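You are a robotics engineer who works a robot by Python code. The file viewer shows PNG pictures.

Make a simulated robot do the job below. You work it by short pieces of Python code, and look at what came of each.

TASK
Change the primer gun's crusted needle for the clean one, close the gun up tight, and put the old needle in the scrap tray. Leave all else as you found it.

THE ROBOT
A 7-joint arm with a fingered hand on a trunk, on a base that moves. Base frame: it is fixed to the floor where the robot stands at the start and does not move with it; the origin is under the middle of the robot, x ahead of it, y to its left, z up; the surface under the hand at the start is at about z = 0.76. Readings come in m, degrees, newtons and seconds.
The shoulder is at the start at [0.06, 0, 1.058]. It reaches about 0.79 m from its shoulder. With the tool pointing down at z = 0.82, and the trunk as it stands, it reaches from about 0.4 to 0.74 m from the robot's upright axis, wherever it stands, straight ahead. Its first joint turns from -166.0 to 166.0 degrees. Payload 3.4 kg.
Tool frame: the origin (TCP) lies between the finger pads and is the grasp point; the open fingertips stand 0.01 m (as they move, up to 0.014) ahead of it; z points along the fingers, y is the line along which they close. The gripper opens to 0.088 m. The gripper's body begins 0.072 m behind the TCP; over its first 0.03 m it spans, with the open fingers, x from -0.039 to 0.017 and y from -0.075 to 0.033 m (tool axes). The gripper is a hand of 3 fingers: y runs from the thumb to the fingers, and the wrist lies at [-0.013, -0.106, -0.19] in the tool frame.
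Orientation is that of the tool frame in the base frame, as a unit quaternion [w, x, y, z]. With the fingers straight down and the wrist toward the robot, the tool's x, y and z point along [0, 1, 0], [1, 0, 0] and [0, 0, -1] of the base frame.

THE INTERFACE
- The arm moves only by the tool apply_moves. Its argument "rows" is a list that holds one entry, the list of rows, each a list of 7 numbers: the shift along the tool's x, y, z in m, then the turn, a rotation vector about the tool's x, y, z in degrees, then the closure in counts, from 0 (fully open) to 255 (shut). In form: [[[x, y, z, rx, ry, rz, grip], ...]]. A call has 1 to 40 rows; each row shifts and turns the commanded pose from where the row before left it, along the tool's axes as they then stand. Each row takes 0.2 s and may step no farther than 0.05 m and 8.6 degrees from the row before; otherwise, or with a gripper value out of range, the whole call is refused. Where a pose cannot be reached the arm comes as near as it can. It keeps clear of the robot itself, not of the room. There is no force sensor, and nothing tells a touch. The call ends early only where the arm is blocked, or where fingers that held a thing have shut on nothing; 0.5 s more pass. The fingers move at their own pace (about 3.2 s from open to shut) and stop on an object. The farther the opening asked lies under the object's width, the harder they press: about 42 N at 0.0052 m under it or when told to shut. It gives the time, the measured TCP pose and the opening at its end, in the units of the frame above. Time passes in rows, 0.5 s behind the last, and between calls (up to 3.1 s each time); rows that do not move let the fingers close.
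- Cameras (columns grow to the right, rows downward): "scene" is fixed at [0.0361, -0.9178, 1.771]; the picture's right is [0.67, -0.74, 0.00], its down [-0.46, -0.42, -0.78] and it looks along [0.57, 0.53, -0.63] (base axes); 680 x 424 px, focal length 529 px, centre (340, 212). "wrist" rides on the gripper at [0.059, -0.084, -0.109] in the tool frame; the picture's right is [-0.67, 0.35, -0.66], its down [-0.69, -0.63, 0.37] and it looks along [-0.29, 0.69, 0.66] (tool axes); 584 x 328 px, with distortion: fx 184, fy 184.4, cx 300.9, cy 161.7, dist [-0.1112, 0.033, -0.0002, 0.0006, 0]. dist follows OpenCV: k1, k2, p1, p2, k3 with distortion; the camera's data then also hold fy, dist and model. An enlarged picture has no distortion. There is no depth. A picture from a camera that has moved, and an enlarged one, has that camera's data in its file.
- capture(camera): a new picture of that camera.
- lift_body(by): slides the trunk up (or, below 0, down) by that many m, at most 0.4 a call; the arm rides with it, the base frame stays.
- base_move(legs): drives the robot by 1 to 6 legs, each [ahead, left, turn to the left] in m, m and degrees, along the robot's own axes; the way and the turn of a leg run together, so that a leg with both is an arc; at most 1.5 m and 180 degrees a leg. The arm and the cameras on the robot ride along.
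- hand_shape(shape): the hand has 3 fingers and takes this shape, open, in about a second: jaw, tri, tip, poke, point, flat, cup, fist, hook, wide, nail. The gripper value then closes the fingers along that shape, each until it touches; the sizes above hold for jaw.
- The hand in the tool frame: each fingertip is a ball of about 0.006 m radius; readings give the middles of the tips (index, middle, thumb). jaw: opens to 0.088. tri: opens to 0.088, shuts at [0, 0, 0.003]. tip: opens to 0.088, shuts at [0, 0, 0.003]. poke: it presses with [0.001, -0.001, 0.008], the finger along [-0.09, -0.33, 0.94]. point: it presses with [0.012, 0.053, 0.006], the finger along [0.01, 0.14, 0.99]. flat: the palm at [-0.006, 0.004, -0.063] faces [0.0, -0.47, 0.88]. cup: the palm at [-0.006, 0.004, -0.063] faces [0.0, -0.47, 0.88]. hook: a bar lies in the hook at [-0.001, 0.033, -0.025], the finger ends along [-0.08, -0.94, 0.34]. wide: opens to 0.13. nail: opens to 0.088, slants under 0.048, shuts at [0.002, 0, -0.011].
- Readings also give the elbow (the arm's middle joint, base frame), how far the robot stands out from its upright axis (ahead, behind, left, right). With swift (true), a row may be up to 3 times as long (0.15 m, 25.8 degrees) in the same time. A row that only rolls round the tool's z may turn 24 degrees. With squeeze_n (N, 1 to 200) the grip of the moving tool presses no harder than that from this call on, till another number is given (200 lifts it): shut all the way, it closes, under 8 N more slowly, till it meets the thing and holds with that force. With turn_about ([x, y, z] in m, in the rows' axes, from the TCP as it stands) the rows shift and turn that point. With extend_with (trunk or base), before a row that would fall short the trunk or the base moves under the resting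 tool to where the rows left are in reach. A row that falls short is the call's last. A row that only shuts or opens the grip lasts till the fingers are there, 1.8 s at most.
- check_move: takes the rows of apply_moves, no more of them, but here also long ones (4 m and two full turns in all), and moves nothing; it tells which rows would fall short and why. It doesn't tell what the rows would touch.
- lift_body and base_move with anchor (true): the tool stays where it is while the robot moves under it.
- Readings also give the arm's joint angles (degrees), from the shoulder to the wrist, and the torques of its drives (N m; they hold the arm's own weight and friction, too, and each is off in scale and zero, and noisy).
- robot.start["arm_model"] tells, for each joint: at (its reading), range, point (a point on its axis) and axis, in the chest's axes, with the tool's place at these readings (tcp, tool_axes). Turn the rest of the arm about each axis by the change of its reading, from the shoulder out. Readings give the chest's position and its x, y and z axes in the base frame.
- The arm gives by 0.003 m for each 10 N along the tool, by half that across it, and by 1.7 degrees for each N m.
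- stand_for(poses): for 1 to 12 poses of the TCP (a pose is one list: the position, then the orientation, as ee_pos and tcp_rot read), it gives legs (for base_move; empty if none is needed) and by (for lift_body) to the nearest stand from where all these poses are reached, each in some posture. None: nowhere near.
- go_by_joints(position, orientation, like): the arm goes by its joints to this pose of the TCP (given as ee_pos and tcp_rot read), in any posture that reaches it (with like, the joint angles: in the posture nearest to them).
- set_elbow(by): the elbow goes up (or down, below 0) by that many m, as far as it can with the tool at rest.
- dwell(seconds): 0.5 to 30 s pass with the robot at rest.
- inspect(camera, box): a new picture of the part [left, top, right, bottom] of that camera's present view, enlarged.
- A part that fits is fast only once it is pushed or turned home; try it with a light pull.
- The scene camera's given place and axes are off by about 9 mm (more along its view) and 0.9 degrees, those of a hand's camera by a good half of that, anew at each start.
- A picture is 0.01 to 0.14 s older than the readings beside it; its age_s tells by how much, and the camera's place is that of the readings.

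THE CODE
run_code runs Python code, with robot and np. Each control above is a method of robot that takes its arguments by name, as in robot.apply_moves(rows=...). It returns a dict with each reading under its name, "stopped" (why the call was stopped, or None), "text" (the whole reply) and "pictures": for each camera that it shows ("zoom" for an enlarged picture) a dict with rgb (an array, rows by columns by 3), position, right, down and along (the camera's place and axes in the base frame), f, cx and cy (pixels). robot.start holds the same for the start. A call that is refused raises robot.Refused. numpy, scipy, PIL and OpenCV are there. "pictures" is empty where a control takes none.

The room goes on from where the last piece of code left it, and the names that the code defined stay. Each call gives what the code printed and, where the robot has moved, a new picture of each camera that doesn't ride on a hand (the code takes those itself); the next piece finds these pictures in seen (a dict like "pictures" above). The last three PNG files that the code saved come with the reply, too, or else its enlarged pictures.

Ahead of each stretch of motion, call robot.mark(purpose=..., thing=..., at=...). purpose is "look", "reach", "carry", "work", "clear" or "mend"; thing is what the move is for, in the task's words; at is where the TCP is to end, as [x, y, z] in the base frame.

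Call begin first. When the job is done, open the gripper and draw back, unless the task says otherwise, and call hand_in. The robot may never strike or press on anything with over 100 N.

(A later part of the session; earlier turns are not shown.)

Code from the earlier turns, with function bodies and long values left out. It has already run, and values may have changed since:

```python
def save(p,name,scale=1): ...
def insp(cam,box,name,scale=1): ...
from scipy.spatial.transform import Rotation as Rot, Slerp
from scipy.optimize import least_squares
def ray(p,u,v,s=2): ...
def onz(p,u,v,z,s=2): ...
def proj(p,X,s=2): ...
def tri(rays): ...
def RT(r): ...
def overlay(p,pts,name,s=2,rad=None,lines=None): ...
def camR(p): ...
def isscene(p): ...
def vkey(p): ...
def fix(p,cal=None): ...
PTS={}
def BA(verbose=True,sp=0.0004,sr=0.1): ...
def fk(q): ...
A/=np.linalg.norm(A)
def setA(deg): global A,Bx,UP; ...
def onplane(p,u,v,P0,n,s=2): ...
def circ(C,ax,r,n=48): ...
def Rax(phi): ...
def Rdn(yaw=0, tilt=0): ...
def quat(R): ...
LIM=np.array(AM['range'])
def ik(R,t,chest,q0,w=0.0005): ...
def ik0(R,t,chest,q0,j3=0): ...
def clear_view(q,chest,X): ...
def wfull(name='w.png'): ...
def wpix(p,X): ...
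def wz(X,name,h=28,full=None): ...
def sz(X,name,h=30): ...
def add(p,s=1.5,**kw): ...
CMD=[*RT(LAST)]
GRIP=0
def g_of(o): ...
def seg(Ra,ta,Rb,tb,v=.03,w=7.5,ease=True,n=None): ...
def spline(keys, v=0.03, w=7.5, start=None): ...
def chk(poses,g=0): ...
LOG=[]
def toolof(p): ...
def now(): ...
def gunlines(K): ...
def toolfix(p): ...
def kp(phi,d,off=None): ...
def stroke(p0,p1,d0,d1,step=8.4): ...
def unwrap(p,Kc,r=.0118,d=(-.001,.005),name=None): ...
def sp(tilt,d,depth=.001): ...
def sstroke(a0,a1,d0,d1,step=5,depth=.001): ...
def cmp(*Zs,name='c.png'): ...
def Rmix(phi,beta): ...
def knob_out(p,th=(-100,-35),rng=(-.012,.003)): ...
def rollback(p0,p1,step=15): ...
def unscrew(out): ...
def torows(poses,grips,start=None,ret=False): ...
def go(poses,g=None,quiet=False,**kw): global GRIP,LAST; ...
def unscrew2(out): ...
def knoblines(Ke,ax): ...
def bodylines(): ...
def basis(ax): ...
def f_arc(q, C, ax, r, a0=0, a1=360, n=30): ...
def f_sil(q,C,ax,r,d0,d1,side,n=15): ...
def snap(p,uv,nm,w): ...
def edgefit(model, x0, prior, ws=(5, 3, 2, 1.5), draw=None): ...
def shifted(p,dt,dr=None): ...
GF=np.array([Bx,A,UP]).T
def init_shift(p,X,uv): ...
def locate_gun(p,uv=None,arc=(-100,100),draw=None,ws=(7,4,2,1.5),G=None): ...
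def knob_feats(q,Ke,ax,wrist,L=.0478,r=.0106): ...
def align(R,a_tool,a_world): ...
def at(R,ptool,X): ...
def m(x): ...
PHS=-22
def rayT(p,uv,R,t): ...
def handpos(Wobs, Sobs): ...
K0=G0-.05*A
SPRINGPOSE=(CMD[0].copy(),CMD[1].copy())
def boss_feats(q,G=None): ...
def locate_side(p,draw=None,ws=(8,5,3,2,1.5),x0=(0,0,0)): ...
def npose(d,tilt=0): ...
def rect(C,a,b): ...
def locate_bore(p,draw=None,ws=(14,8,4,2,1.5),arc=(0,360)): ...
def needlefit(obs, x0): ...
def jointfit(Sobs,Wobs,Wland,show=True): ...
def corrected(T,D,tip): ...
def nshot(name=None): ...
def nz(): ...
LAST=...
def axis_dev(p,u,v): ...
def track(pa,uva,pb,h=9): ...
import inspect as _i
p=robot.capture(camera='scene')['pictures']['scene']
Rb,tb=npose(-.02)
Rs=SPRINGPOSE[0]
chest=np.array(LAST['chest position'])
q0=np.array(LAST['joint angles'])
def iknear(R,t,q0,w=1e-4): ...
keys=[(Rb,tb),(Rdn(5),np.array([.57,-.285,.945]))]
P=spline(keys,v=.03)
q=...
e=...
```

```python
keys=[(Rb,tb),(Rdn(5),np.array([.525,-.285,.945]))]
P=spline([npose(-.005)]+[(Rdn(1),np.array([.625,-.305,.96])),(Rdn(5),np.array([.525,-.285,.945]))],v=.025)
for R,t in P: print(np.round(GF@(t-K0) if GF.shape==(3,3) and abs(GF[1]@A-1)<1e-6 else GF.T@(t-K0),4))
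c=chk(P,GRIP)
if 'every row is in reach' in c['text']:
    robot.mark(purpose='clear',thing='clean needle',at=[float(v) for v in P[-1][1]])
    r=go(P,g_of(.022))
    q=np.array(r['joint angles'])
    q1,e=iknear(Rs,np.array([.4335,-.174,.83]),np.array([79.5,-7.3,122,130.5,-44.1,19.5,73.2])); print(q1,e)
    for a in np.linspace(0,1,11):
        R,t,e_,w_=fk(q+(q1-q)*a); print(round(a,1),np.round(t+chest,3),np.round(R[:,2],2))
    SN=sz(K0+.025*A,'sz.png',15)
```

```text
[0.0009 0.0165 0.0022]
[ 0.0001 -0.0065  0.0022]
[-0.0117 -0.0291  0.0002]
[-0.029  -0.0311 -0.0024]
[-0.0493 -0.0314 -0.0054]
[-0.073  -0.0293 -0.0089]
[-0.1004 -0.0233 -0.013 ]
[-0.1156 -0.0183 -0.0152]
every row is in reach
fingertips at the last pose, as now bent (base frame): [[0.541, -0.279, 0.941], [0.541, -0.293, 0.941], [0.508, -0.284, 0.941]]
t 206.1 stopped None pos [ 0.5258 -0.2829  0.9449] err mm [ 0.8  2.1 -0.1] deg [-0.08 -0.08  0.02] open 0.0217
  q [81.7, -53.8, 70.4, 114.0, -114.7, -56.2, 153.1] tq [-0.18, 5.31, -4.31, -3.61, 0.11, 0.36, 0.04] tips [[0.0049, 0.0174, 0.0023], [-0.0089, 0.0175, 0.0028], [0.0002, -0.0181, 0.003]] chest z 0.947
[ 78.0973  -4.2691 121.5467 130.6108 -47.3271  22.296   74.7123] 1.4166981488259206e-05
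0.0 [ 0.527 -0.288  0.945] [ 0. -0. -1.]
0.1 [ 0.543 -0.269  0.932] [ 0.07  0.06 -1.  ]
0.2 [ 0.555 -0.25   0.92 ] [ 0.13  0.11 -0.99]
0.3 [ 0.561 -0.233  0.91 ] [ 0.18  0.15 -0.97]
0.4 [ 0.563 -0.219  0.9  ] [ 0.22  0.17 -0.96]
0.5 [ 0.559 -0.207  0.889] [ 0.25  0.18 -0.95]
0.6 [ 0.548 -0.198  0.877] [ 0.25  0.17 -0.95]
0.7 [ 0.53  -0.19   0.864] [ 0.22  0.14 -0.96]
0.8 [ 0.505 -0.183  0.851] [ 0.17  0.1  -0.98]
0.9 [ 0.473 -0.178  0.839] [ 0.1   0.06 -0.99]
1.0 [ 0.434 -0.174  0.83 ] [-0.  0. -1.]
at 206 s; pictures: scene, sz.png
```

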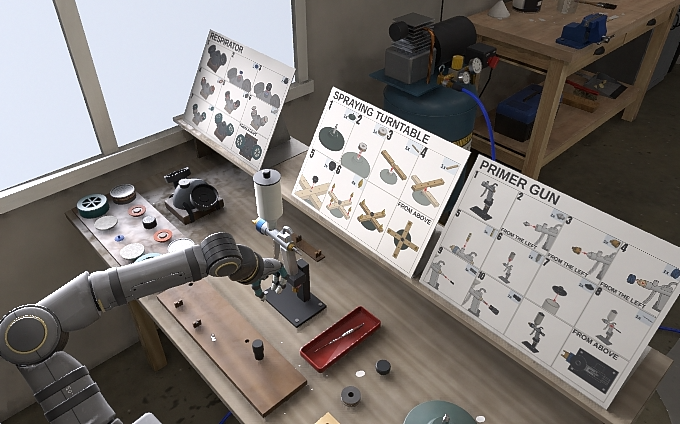

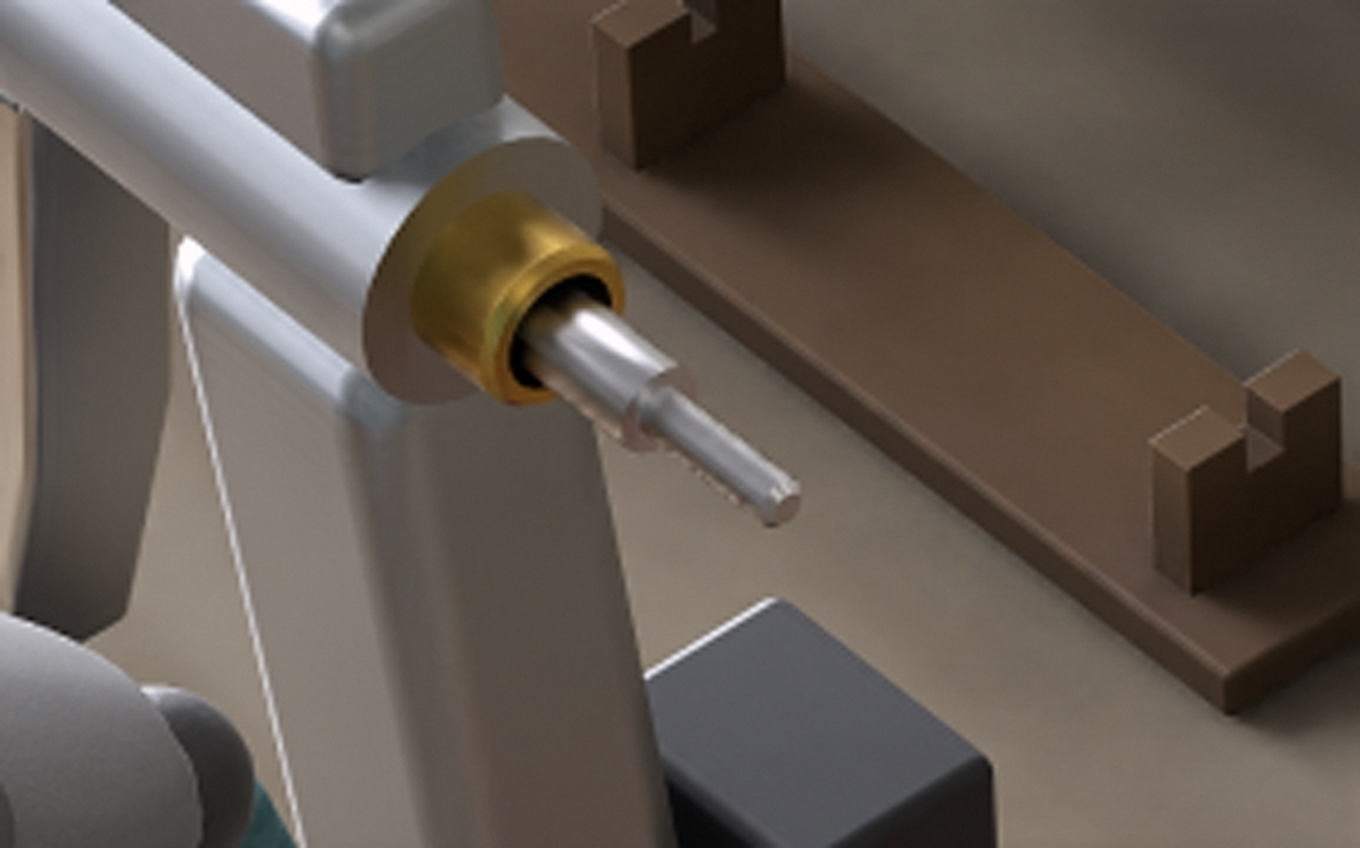

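```python
print(axis_dev(SN,783,508))
tgt=[.4332,-.1735,.83]
robot.mark(purpose='reach',thing='needle spring',at=[.433,-.172,.793])
r=robot.go_by_joints(position=tgt,orientation=[float(v) for v in quat(Rs)],like=[float(v) for v in q1]); LAST=r
print(r['text'])
CMD[0],CMD[1]=Rs.copy(),np.array(tgt)
Rn,tn=now()
PINT=PTS['pintop']
S1=sz(PINT+np.array([0,0,.015]),'sz.png',22)
W1=wz(PINT,'wz.png',40)
```

```text
(np.float64(11.99), np.float64(-0.28))
t: 208.1
ee_pos: [0.432, -0.1723, 0.8295]
tcp_rot: [0.004, 0.64, 0.769, 0.0]
opening: 0.0217
shape: jaw
fingertips: [[0.0049, 0.0174, 0.0023], [-0.0089, 0.0175, 0.0028], [0.0002, -0.0181, 0.003]]
joint angles: [72.9, -5.5, 115.8, 130.7, -45.7, 21.4, 73.6]
joint torques: [0.44, 3.67, -0.05, -4.65, -0.09, 0.0, -0.01]
elbow: [0.1374, -0.3657, 1.205]
trunk travel left (down, up): [-0.421, 0.169]
robot x, y, heading: [0.0554, -0.4112, 0.6]
stands out: [0.425, 0.245, 0.296, 0.261]
chest position: [0.0592, -0.411, 0.9476]
chest axes: [[1.0, 0.0061, 0.0006], [-0.0061, 1.0, -0.0009], [-0.0006, 0.0009, 1.0]]
settled [ 0.4322 -0.1732  0.8309] err mm [-0.97  0.34  0.86] deg [-0.23 -0.18  0.13]
at 208 s; pictures: scene, sz.png, wz.png
```

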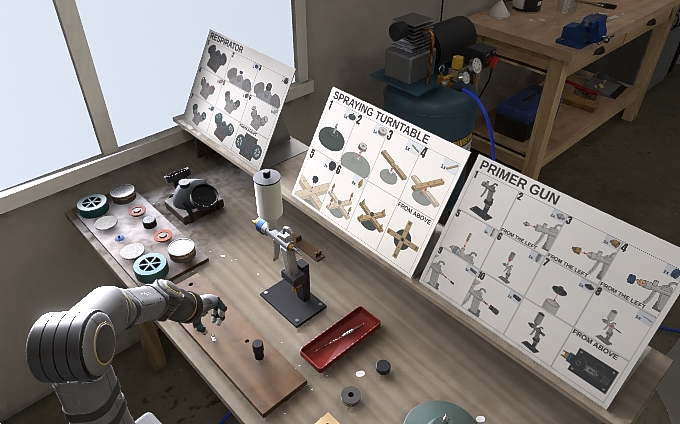

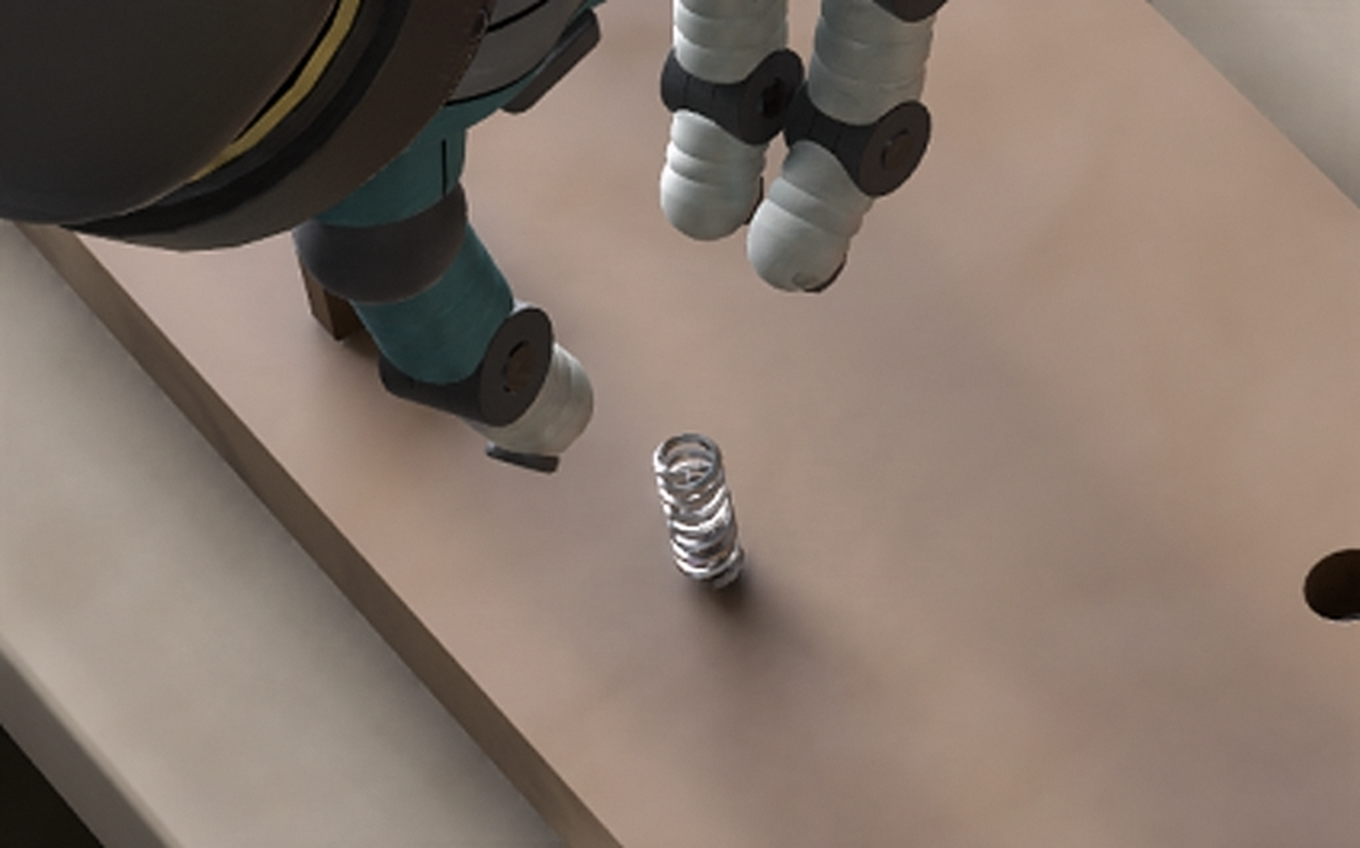

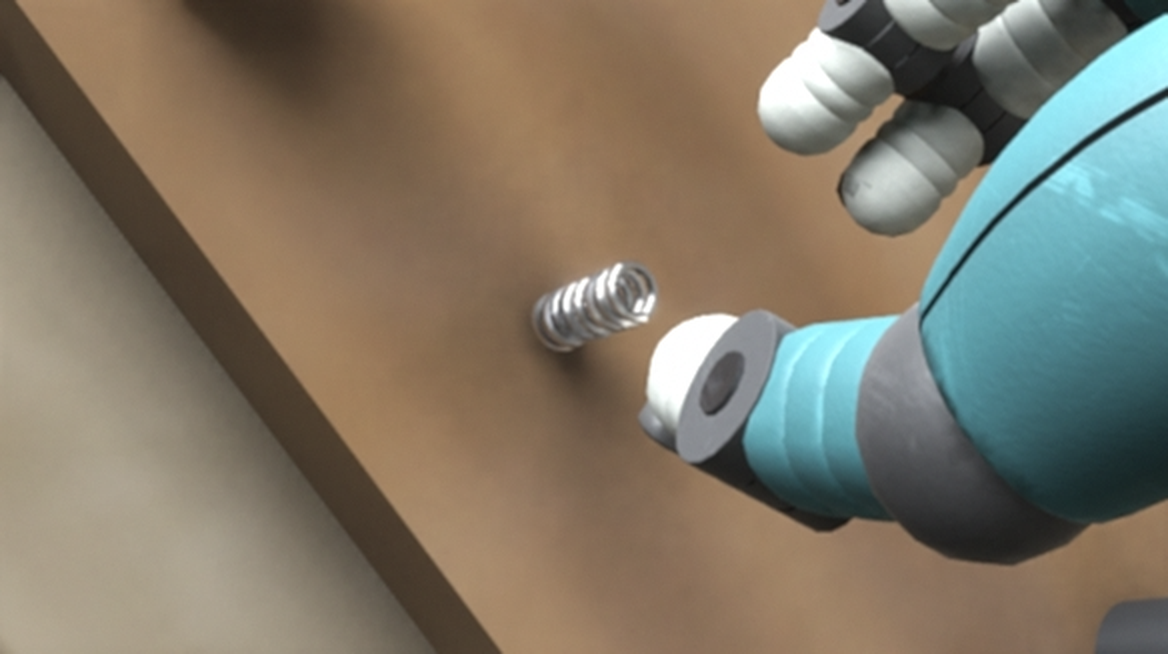

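```python
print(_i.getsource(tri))
tips=LAST['fingertips']
Rh,th=handpos([(W1,559,324,PTS['pinbase']+[0,0,.0005])],[(S1,708,194,tips[0]),(S1,794,246,tips[1])])
print(th,th-tn)
Wc=shifted(W1,th-tn)
for a,b in [((688,460),(629,291)),((710,560),(559,324))]:
    print(tri([(fix(S1),*a),(Wc,*b)]), tri([(fix(S1),*a),(fix(W1),*b)]))
overlay(fix(S1),[th+Rh@np.array(x) for x in tips],'o.png',rad=.006)
```

```text
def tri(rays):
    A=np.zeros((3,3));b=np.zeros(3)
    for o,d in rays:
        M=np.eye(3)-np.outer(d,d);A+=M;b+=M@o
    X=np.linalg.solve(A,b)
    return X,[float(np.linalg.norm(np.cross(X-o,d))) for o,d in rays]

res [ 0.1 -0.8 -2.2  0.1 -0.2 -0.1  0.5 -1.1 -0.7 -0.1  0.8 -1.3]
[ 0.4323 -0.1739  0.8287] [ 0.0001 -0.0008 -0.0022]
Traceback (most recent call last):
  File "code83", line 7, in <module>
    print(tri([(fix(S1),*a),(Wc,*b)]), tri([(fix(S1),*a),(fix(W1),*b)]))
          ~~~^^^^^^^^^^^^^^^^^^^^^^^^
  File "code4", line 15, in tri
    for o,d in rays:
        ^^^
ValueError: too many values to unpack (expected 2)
at 208 s; pictures: none, as the robot has not moved
```

```python
for a,b in [((688,460),(629,291)),((710,560),(559,324))]:
    print(tri([ray(fix(S1),*a),ray(Wc,*b)]), tri([ray(fix(S1),*a),ray(fix(W1),*b)]))
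overlay(fix(S1),[th+Rh@np.array(x) for x in tips],'o.png',rad=.006,lines=[circ(PTS['pinbase'],UP,.0038),circ(PTS['pinbase']+.02*UP,UP,.0038)])
overlay(Wc,[th+Rh@np.array(x) for x in tips],'o2.png',rad=.006,lines=[circ(PTS['pinbase'],UP,.0038),circ(PTS['pinbase']+.02*UP,UP,.0038)])
```

```text
(array([ 0.4347, -0.1727,  0.7947]), [0.0005455297111093839, 0.0005455297111094444]) (array([ 0.4352, -0.1726,  0.7949]), [1.3423784510369324e-05, 1.3423784510495119e-05])
(array([ 0.4344, -0.1735,  0.7771]), [0.0003061495041507388, 0.00030614950415069203]) (array([ 0.4349, -0.1733,  0.7772]), [0.00020543916603295542, 0.0002054391660329594])
at 208 s; pictures: o.png, o2.png
```

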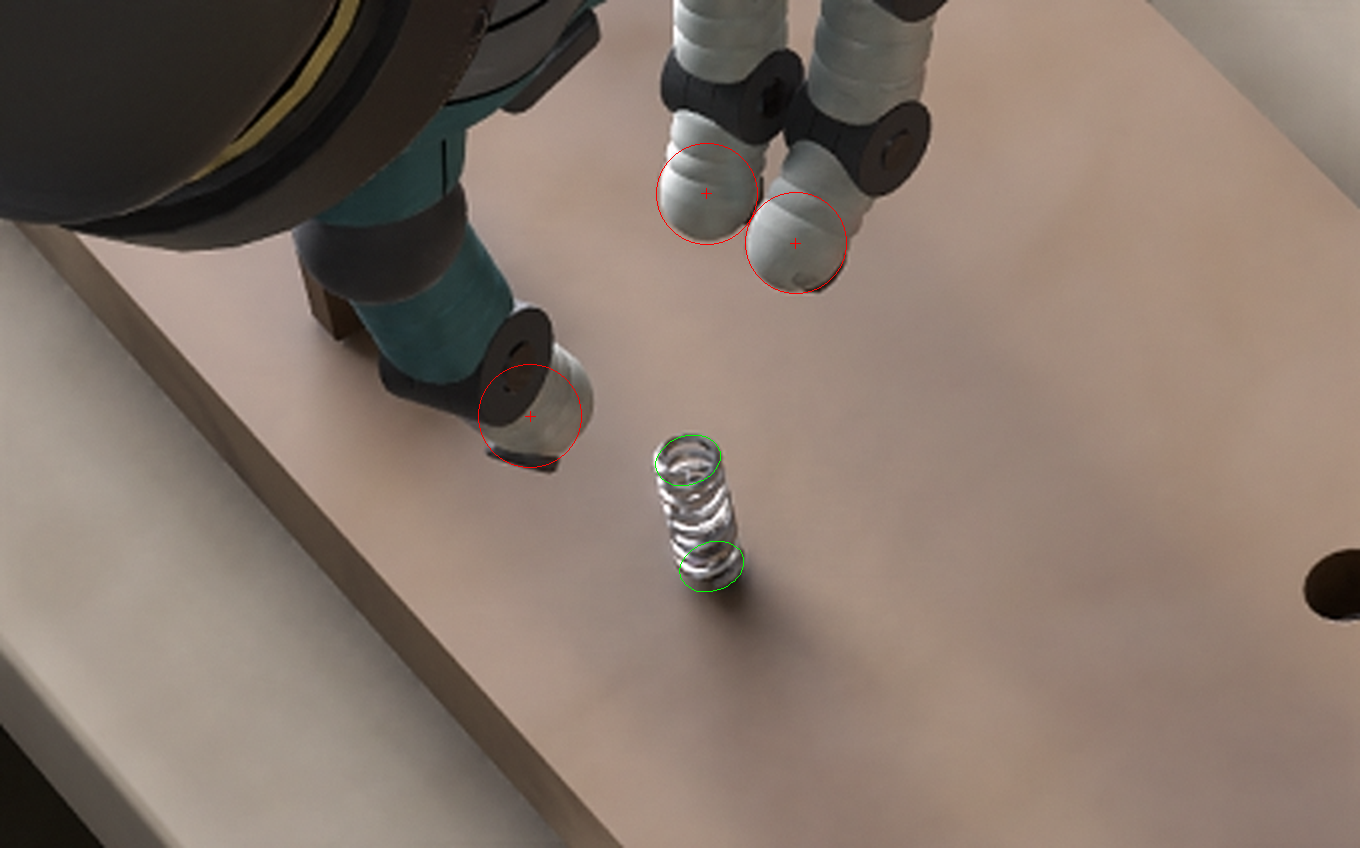

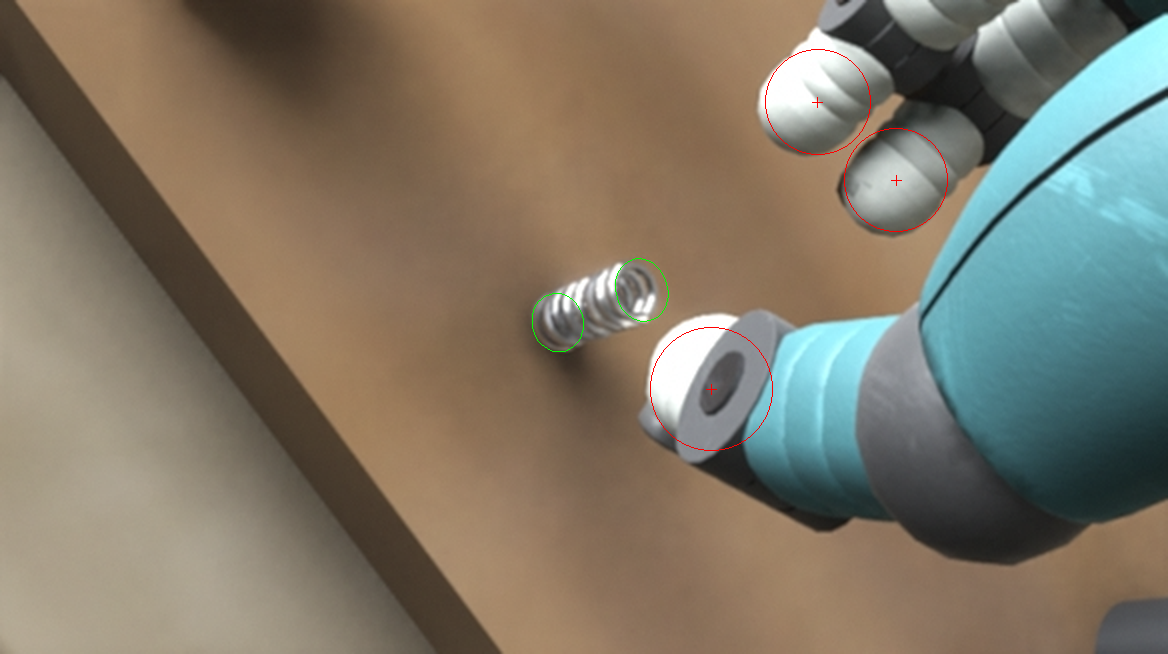

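```python
robot.mark(purpose='reach',thing='needle spring',at=[.4328,-.171,.7925])
r=go(seg(*CMD,Rs,np.array([.4334,-.1719,.7915]),v=.012),g_of(.018))
Rn,tn=now()
S2=sz(PINT+np.array([0,0,.004]),'sz.png',14)
W2=wz(PINT,'wz.png',40)
overlay(fix(S2),[tn+Rn@np.array(x) for x in r['fingertips']],'o.png',rad=.006,lines=[circ(PTS['pinbase'],UP,.0038),circ(PTS['pinbase']+.02*UP,UP,.0038)])
overlay(fix(W2),[tn+Rn@np.array(x) for x in r['fingertips']],'o2.png',rad=.006,lines=[circ(PTS['pinbase'],UP,.0038),circ(PTS['pinbase']+.02*UP,UP,.0038)])
print(Rn.T@(np.array([.435,-.173,.7955])-tn))
```

```text
t 209.5 stopped None pos [ 0.4343 -0.1724  0.7909] err mm [ 0.9 -0.5 -0.6] deg [0.05 0.25 0.09] open 0.0191
  q [79.8, -16.3, 121.0, 131.9, -38.2, 11.0, 72.1] tq [0.4, 4.44, -0.72, -4.22, 0.01, -0.17, -0.02] tips [[0.0045, 0.0153, 0.0033], [-0.0094, 0.0151, 0.0033], [0.0002, -0.0161, 0.0016]] chest z 0.9476
settled [ 0.4329 -0.1732  0.7916] err mm [-0.51 -1.25  0.08] deg [ 0.04  0.11 -0.07]
[-0.0002  0.0021 -0.0039]
at 209 s; pictures: scene, wz.png, o.png, o2.png
```

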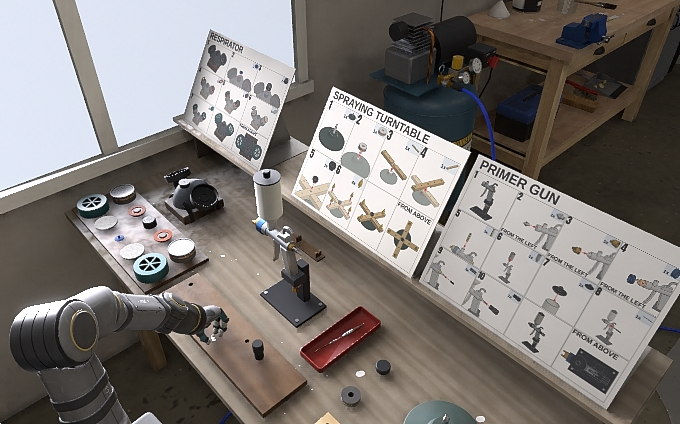

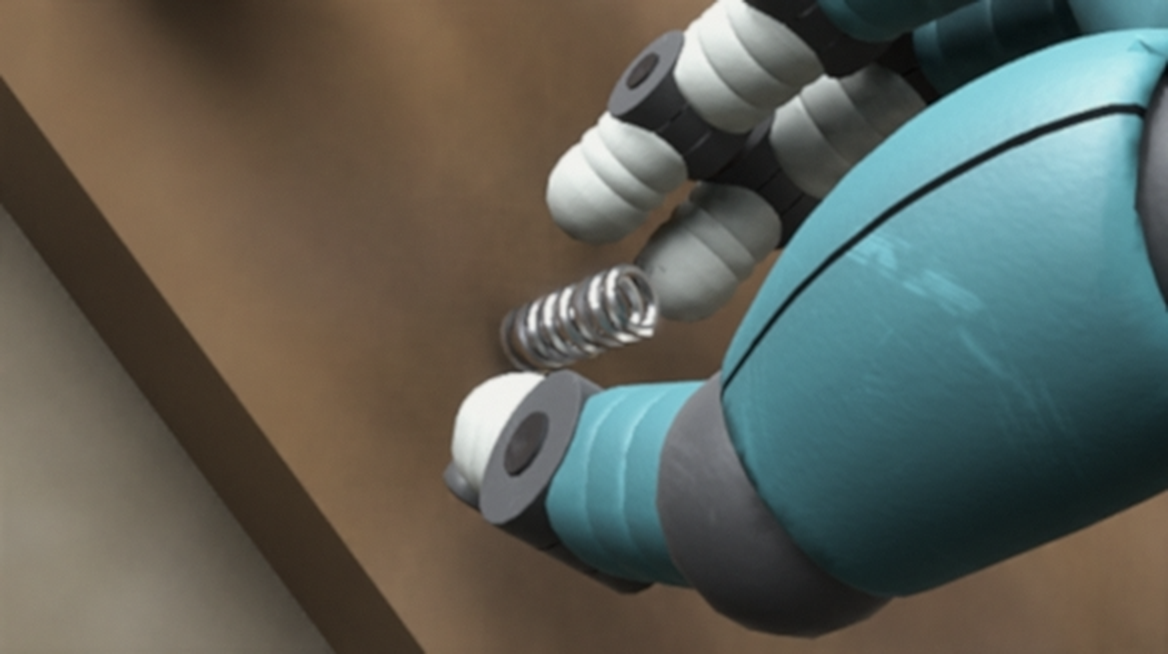

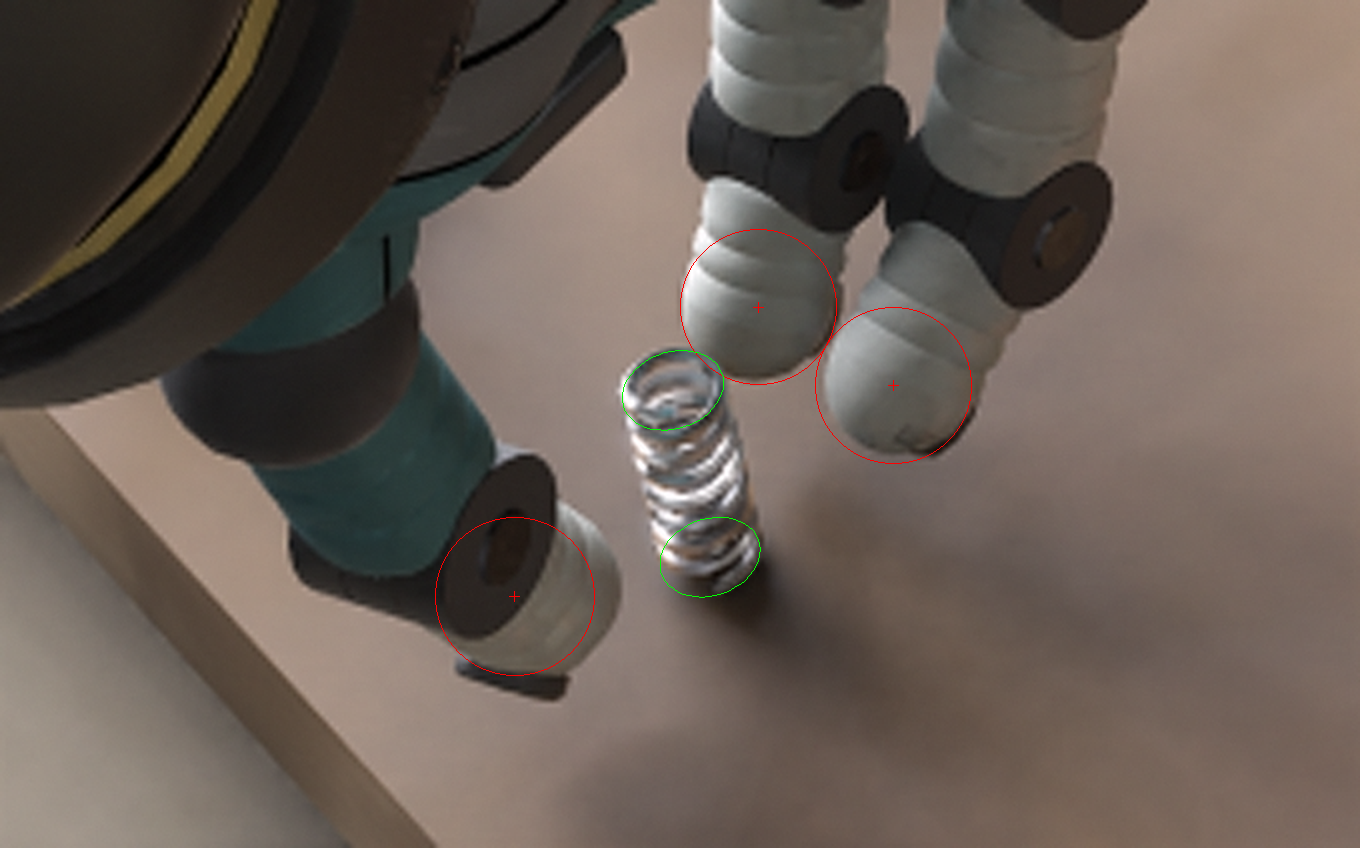

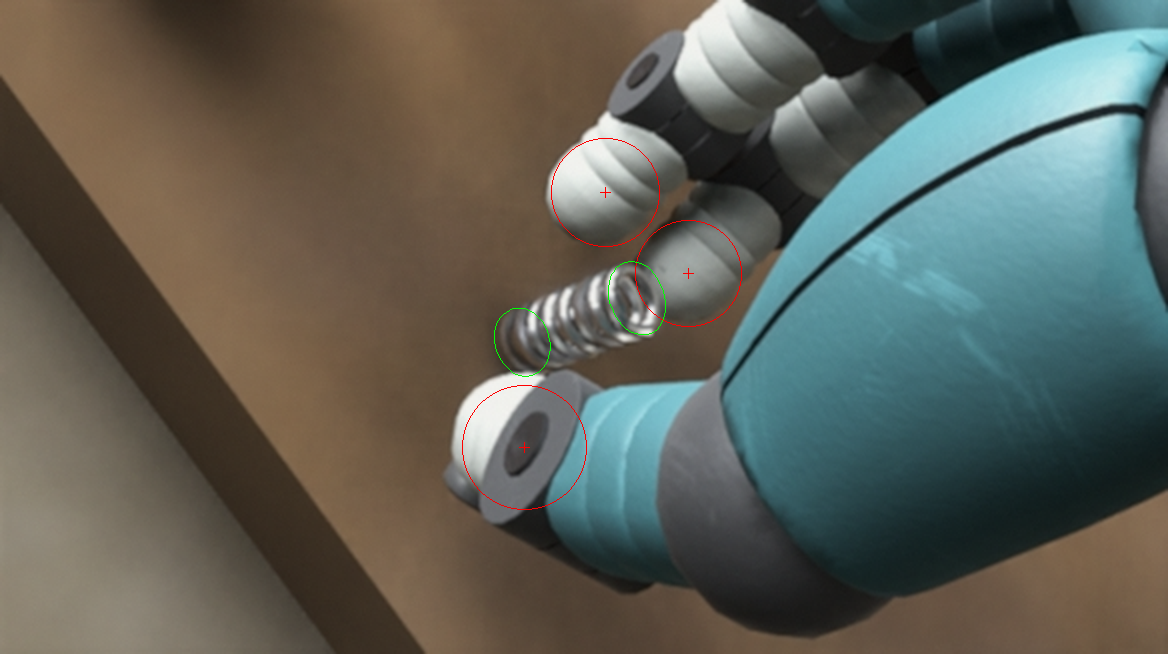

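```python
t1=CMD[1]+Rs@np.array([.002,.0005,-.0008])
r=go([(Rs,t1)]*3,[g_of(.014),255,255],squeeze_n=5)
Rn,tn=now()
S3=sz(PINT+np.array([0,0,.004]),'sz.png',14)
W3=wz(PINT,'wz.png',30)
```

```text
t 211.3 stopped None pos [ 0.4335 -0.1704  0.7924] err mm [-0.1 -0.5  0.1] deg [0.05 0.25 0.09] open 0.0
  q [79.8, -16.2, 121.4, 131.6, -38.0, 11.5, 72.0] tq [-0.06, 5.31, -1.33, -4.27, -0.12, -0.09, 0.0] tips [[0.0048, 0.0015, 0.0031], [-0.0104, 0.0059, 0.0036], [0.0005, -0.0063, 0.0012]] chest z 0.9476
settled [ 0.4328 -0.17    0.794 ] err mm [-0.77 -0.09  1.67] deg [-0.    0.2  -0.02]
at 211 s; pictures: scene, sz.png, wz.png
```

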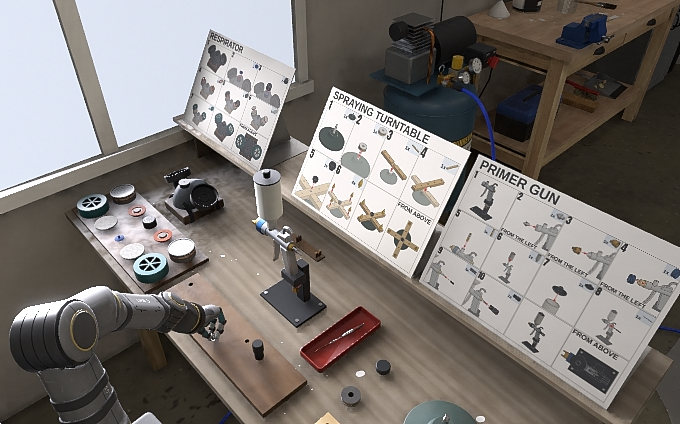

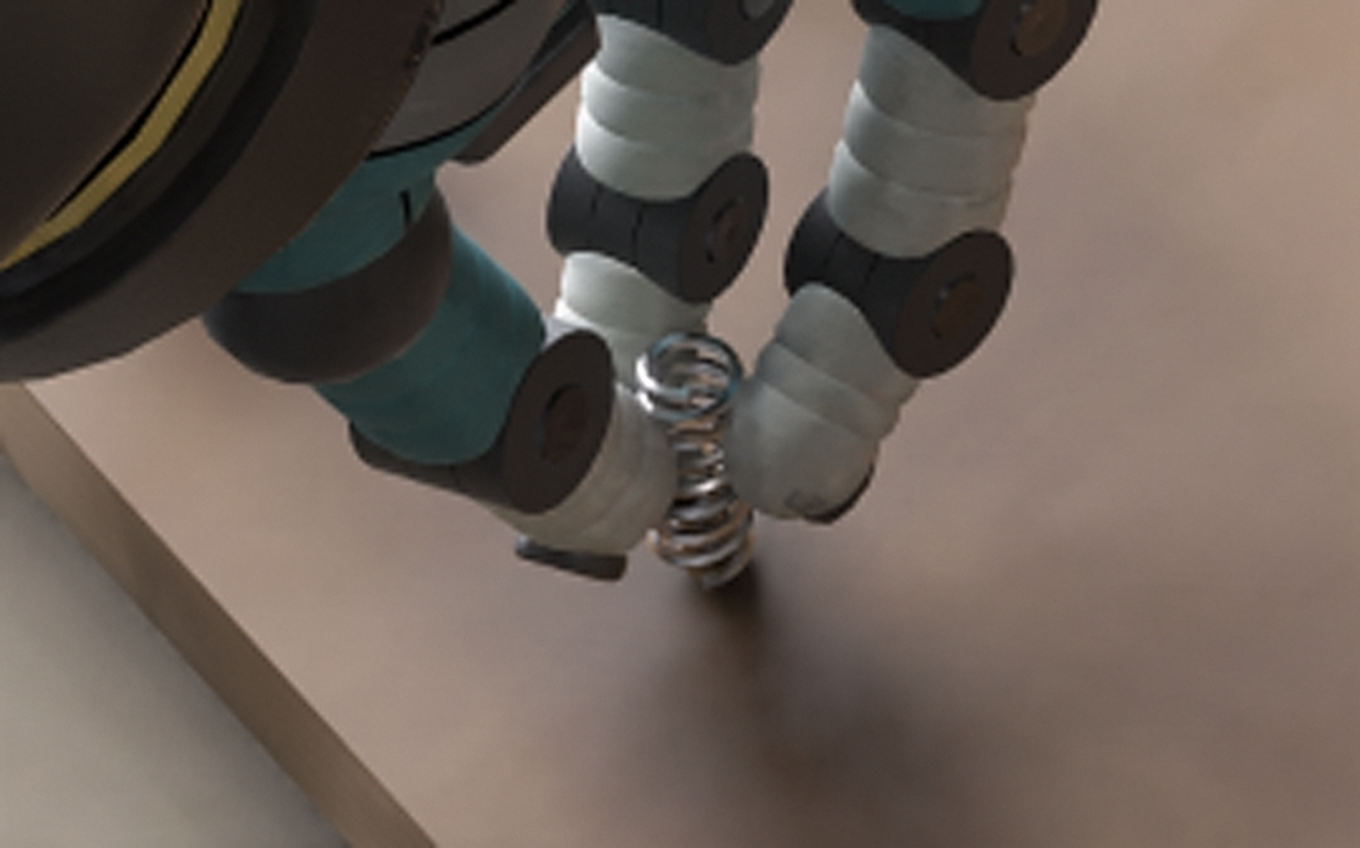

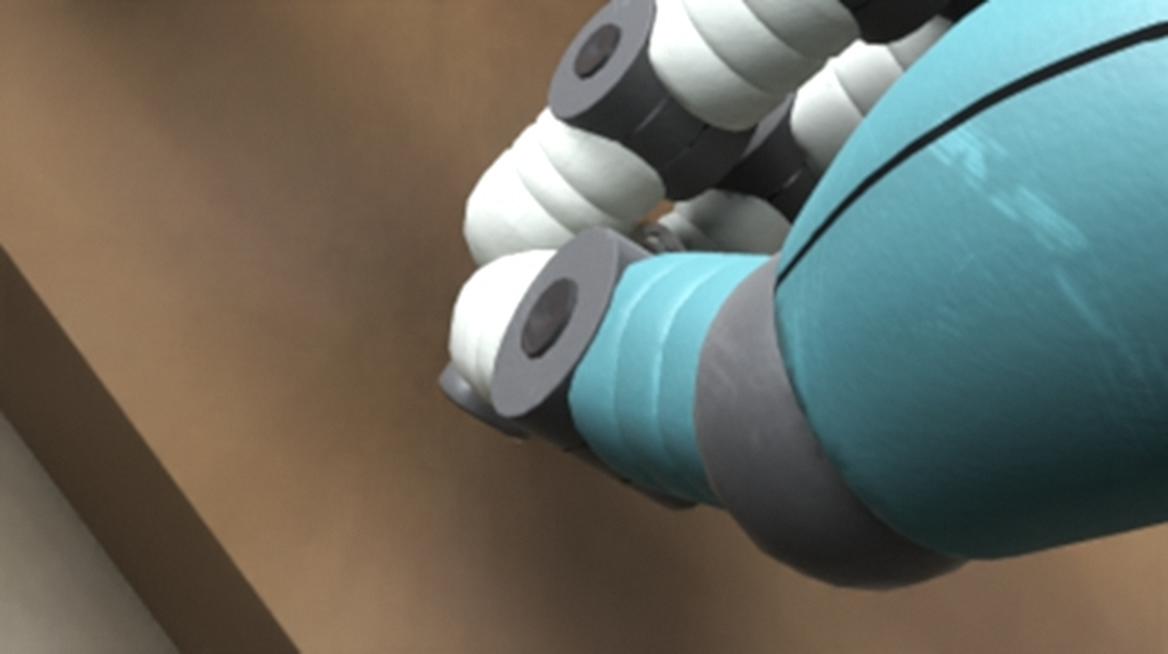

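```python
for l in LOG:
    if 142<l[2]['t']<152: print(l[2]['t'],l[2]['fingertips'])
robot.mark(purpose='carry',thing='needle spring',at=[float(v) for v in K0+.011*A])
r=go(seg(*CMD,Rs,CMD[1]+np.array([0,0,.028]),v=.008),255)
Rn4,tn4=now()
S4=sz(tn4+np.array([0,0,-.006]),'sz.png',14)
W4=wz(tn4,'wz.png',30)
```

```text
142.8 [[0.0051, 0.0046, 0.0026], [-0.0087, 0.0056, 0.003], [0.0008, -0.0065, 0.0022]]
144.0 [[0.0051, 0.0046, 0.0026], [-0.0087, 0.0056, 0.003], [0.0019, -0.0061, 0.0032]]
145.1 [[0.0051, 0.0046, 0.0026], [-0.0087, 0.0056, 0.003], [0.0004, -0.0059, 0.002]]
149.2 [[0.0054, 0.0041, 0.0028], [-0.0103, 0.0062, 0.0046], [0.0007, -0.0047, 0.0025]]
150.0 [[0.0054, 0.0041, 0.0028], [-0.0103, 0.0062, 0.0046], [0.0007, -0.0047, 0.0025]]
151.9 [[0.0054, 0.0041, 0.0028], [-0.0099, 0.0052, 0.0026], [0.0007, -0.0047, 0.0025]]
t 212.6 stopped None pos [ 0.4331 -0.1702  0.8201] err mm [-0.5 -0.3 -0.2] deg [0.05 0.25 0.09] open 0.0
  q [74.7, -9.1, 116.9, 130.5, -40.9, 18.3, 70.9] tq [0.36, 4.15, -0.27, -4.76, -0.05, -0.05, -0.04] tips [[0.0052, 0.0037, 0.0015], [-0.0085, 0.0065, 0.0042], [0.0012, -0.0045, 0.0034]] chest z 0.9476
settled [ 0.4339 -0.171   0.8208] err mm [ 0.38 -1.09  0.48] deg [0.09 0.15 0.06]
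at 213 s; pictures: scene, sz.png, wz.png
```

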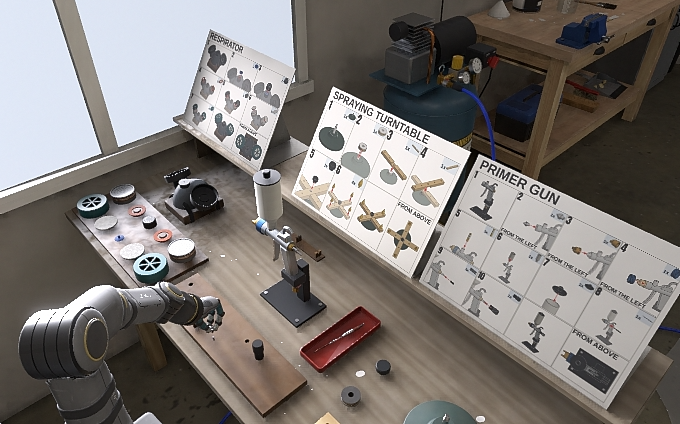

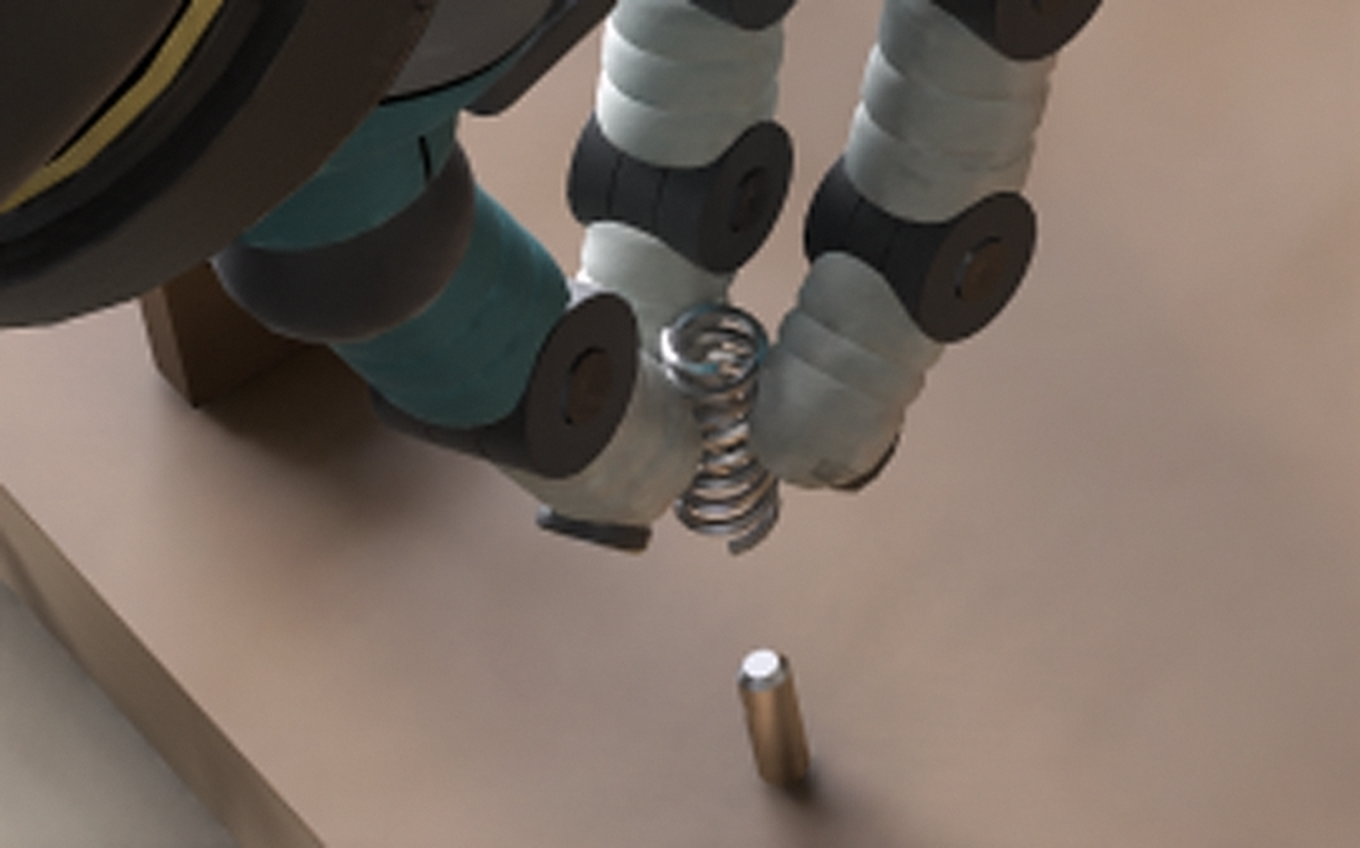

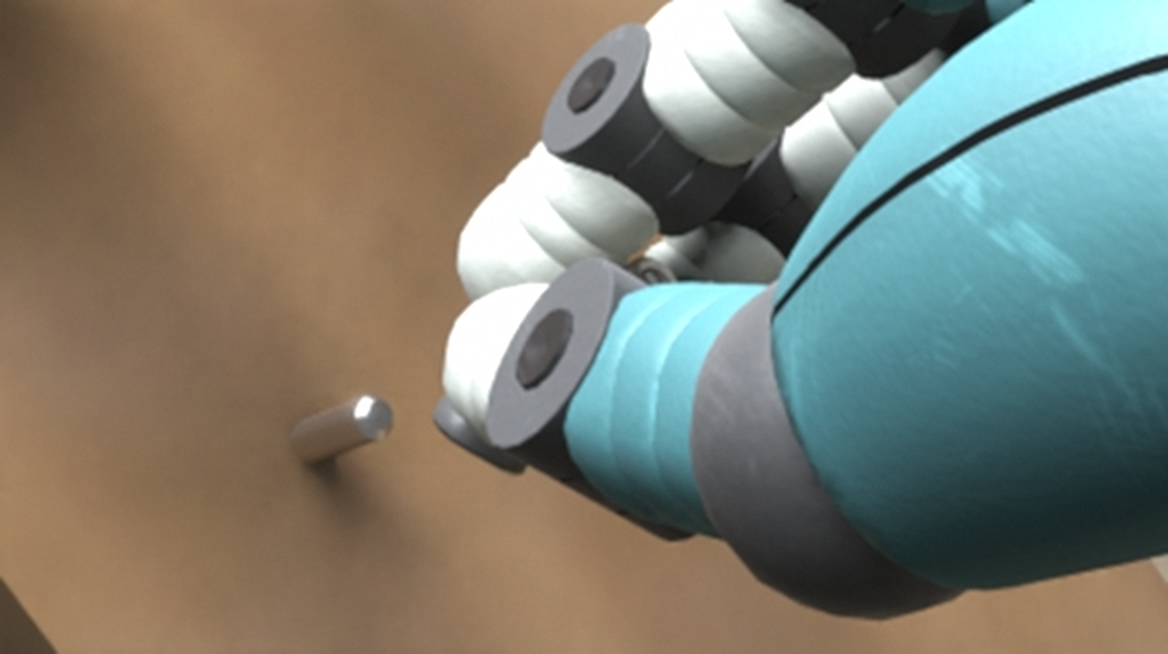

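```python
Rh4,th4=handpos([(W4,373,417,PTS['pintop']),(W4,310,441,PTS['pinbase'])],[(S4,823,417,[-.0095,.006,.0035])])
print(th4,th4-tn4, 'pin top in tool',Rh4.T@(PTS['pintop']-th4))
SFg=np.array([-.003,.0015,.017])
def spose(dfront,phi=PHS,off=None):
    R=Rax(phi); return (R,K0+dfront*A-.0004*UP-R@(SFg if off is None else off))
Re,te=spose(.004)
mid=Slerp([0,1],Rot.from_matrix([Rs,Re]))
keys=[(mid(.45).as_matrix(),np.array([.52,-.245,.915])),(mid(.92).as_matrix(),te-.03*A-.012*Bx),(Re,te)]
P=spline(keys,v=.028,w=7)
print(len(P)); c=chk(P,255)
q=np.array(LAST['joint angles'])
for R,t in P:
    q,e=iknear(R,t,q); print(np.round(t,3),np.round(q),np.round(fk(q)[3][3]+chest,2))
```

```text
res [-0.6 -0.7 -0.1  0.2 -0.4 -0.1  2.8 -1.7 -1.  -0.5  1.1 -2.2]
[ 0.4334 -0.1716  0.8207] [-0.0006 -0.0007 -0.0001] pin top in tool [-0.0022  0.001   0.0327]
15
every row is in reach
fingertips at the last pose, as now bent (base frame): [[0.639, -0.287, 0.968], [0.647, -0.286, 0.956], [0.633, -0.287, 0.961]]
[ 0.44  -0.176  0.83 ] [ 73.  -4. 114. 132. -48.  17.  75.] [ 0.14 -0.37  1.21]
[ 0.453 -0.188  0.848] [ 80.   6. 116. 134. -61.  15.  83.] [ 0.15 -0.42  1.21]
[ 0.467 -0.201  0.865] [ 85.  12. 117. 135. -66.  11.  82.] [ 0.15 -0.45  1.21]
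[ 0.481 -0.213  0.881] [ 86.  18. 112. 136. -67.   6.  79.] [ 0.16 -0.48  1.2 ]
[ 0.495 -0.225  0.895] [ 84.  25. 106. 135. -69.   3.  76.] [ 0.16 -0.51  1.19]
[ 0.509 -0.236  0.907] [ 82.  34. 100. 134. -71.   2.  73.] [ 0.17 -0.55  1.17]
[ 0.524 -0.248  0.918] [ 80.  45.  96. 132. -73.   3.  68.] [ 0.18 -0.59  1.13]
[ 0.54  -0.262  0.928] [ 79.  60.  95. 129. -72.   8.  59.] [ 0.2  -0.63  1.08]
[ 0.556 -0.276  0.938] [ 78.  75.  96. 125. -70.  13.  49.] [ 0.2  -0.65  1.02]
[ 0.573 -0.291  0.947] [ 77.  88.  97. 120. -66.  17.  39.] [ 0.21 -0.66  0.96]
[ 0.59  -0.304  0.954] [ 75.  99. 100. 115. -63.  21.  31.] [ 0.22 -0.65  0.91]
[ 0.606 -0.313  0.959] [ 72. 108. 103. 111. -60.  24.  23.] [ 0.23 -0.64  0.87]
[ 0.62  -0.318  0.962] [ 69. 116. 106. 106. -57.  26.  17.] [ 0.24 -0.62  0.84]
[ 0.633 -0.304  0.962] [ 65. 118. 105. 103. -46.  22.   6.] [ 0.25 -0.61  0.83]
[ 0.638 -0.289  0.962] [ 62. 118. 104. 102. -37.  18.  -2.] [ 0.26 -0.6   0.83]
at 213 s; pictures: scene
```

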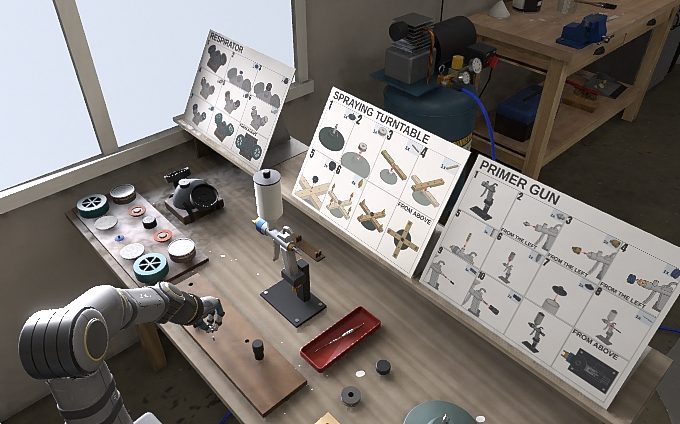

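```python
q=np.array(LAST['joint angles'])
Re,te=spose(-.002)
for j3 in (30,50,70):
  for seed in ([40,50,j3,100,80,30,-80],[10,30,j3,100,-150,40,130]):
    q1,e=ik0(Re,te,chest,np.array(seed,float),j3); print(j3,np.round(q1),e,np.round(fk(q1)[3][3]+chest,2))
q1,e=ik0(Re,te,chest,np.array([40,50,60,100,80,30,-80.]),60)
for a in np.linspace(0,1,11):
    R,t,e_,w_=fk(q+(q1-q)*a); print(round(a,1),np.round(t+chest,3),np.round(R[:,2],2),np.round(w_[3]+chest,2))
```

```text
30 [ 34.  43.  30. 102. 110.  69. -81.] 3.350549140278785e-12 [ 0.3  -0.51  1.12]
30 [ 34.  43.  30. 102. -70. -69.  99.] 2.0519503768558602e-11 [ 0.3  -0.51  1.12]
50 [ 49.  53.  50. 102.  99.  57. -84.] 1.0505563594295542e-09 [ 0.29 -0.56  1.09]
50 [ 49.  53.  50. 102. -81. -57.  96.] 3.915939209445778e-12 [ 0.29 -0.56  1.09]
70 [ 61.  71.  70. 102.  81.  39. -84.] 1.3418735177950025e-10 [ 0.27 -0.61  1.02]
70 [ 61.  71.  70. 102. -99. -39.  96.] 2.6436991115131976e-10 [ 0.27 -0.61  1.02]
0.0 [ 0.436 -0.173  0.82 ] [-0.  0. -1.] [ 0.14 -0.35  1.2 ]
0.1 [ 0.445 -0.173  0.848] [-0.07  0.1  -0.99] [ 0.14 -0.38  1.21]
0.2 [ 0.45  -0.174  0.873] [-0.16  0.21 -0.96] [ 0.16 -0.41  1.21]
0.3 [ 0.454 -0.173  0.896] [-0.25  0.34 -0.91] [ 0.17 -0.44  1.2 ]
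0.4 [ 0.461 -0.172  0.92 ] [-0.32  0.48 -0.82] [ 0.18 -0.47  1.19]
0.5 [ 0.473 -0.175  0.944] [-0.37  0.61 -0.7 ] [ 0.2  -0.5   1.18]
0.6 [ 0.492 -0.182  0.968] [-0.38  0.73 -0.56] [ 0.22 -0.53  1.16]
0.7 [ 0.52  -0.198  0.986] [-0.35  0.85 -0.41] [ 0.23 -0.55  1.14]
0.8 [ 0.555 -0.222  0.994] [-0.26  0.93 -0.25] [ 0.25 -0.56  1.12]
0.9 [ 0.596 -0.255  0.988] [-0.11  0.99 -0.11] [ 0.26 -0.58  1.09]
1.0 [ 0.638 -0.295  0.962] [ 0.08  1.   -0.  ] [ 0.28 -0.59  1.06]
at 213 s; pictures: none, as the robot has not moved
```

```python
def gbj(R,t,like):
    global LAST
    r=robot.go_by_joints(position=[float(v) for v in t],orientation=[float(v) for v in quat(R)],like=[float(v) for v in like]); LAST=r
    CMD[0],CMD[1]=R.copy(),np.array(t); print(r['t'],r['stopped'],r['ee_pos'],r['joint angles'],r['fingertips'],r['elbow']); return r
Re,te=spose(-.008)
q1,e=ik0(Re,te,chest,np.array([40,50,60,100,80,30,-80.]),60)
robot.mark(purpose='carry',thing='needle spring',at=[float(v) for v in spose(.028)[1]])
r=gbj(Re,te,q1)
Rn5,tn5=now()
S5=sz(K0-.002*A,'sz.png',16)
W5=wz(K0+.015*A,'wz.png',45)
```

```text
Traceback (most recent call last):
  File "code90", line 8, in <module>
    r=gbj(Re,te,q1)
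  File "code90", line 3, in gbj
    r=robot.go_by_joints(position=[float(v) for v in t],orientation=[float(v) for v in quat(R)],like=[float(v) for v in like]); LAST=r
Refused: it found no way there; nothing moved
at 213 s; pictures: scene
```

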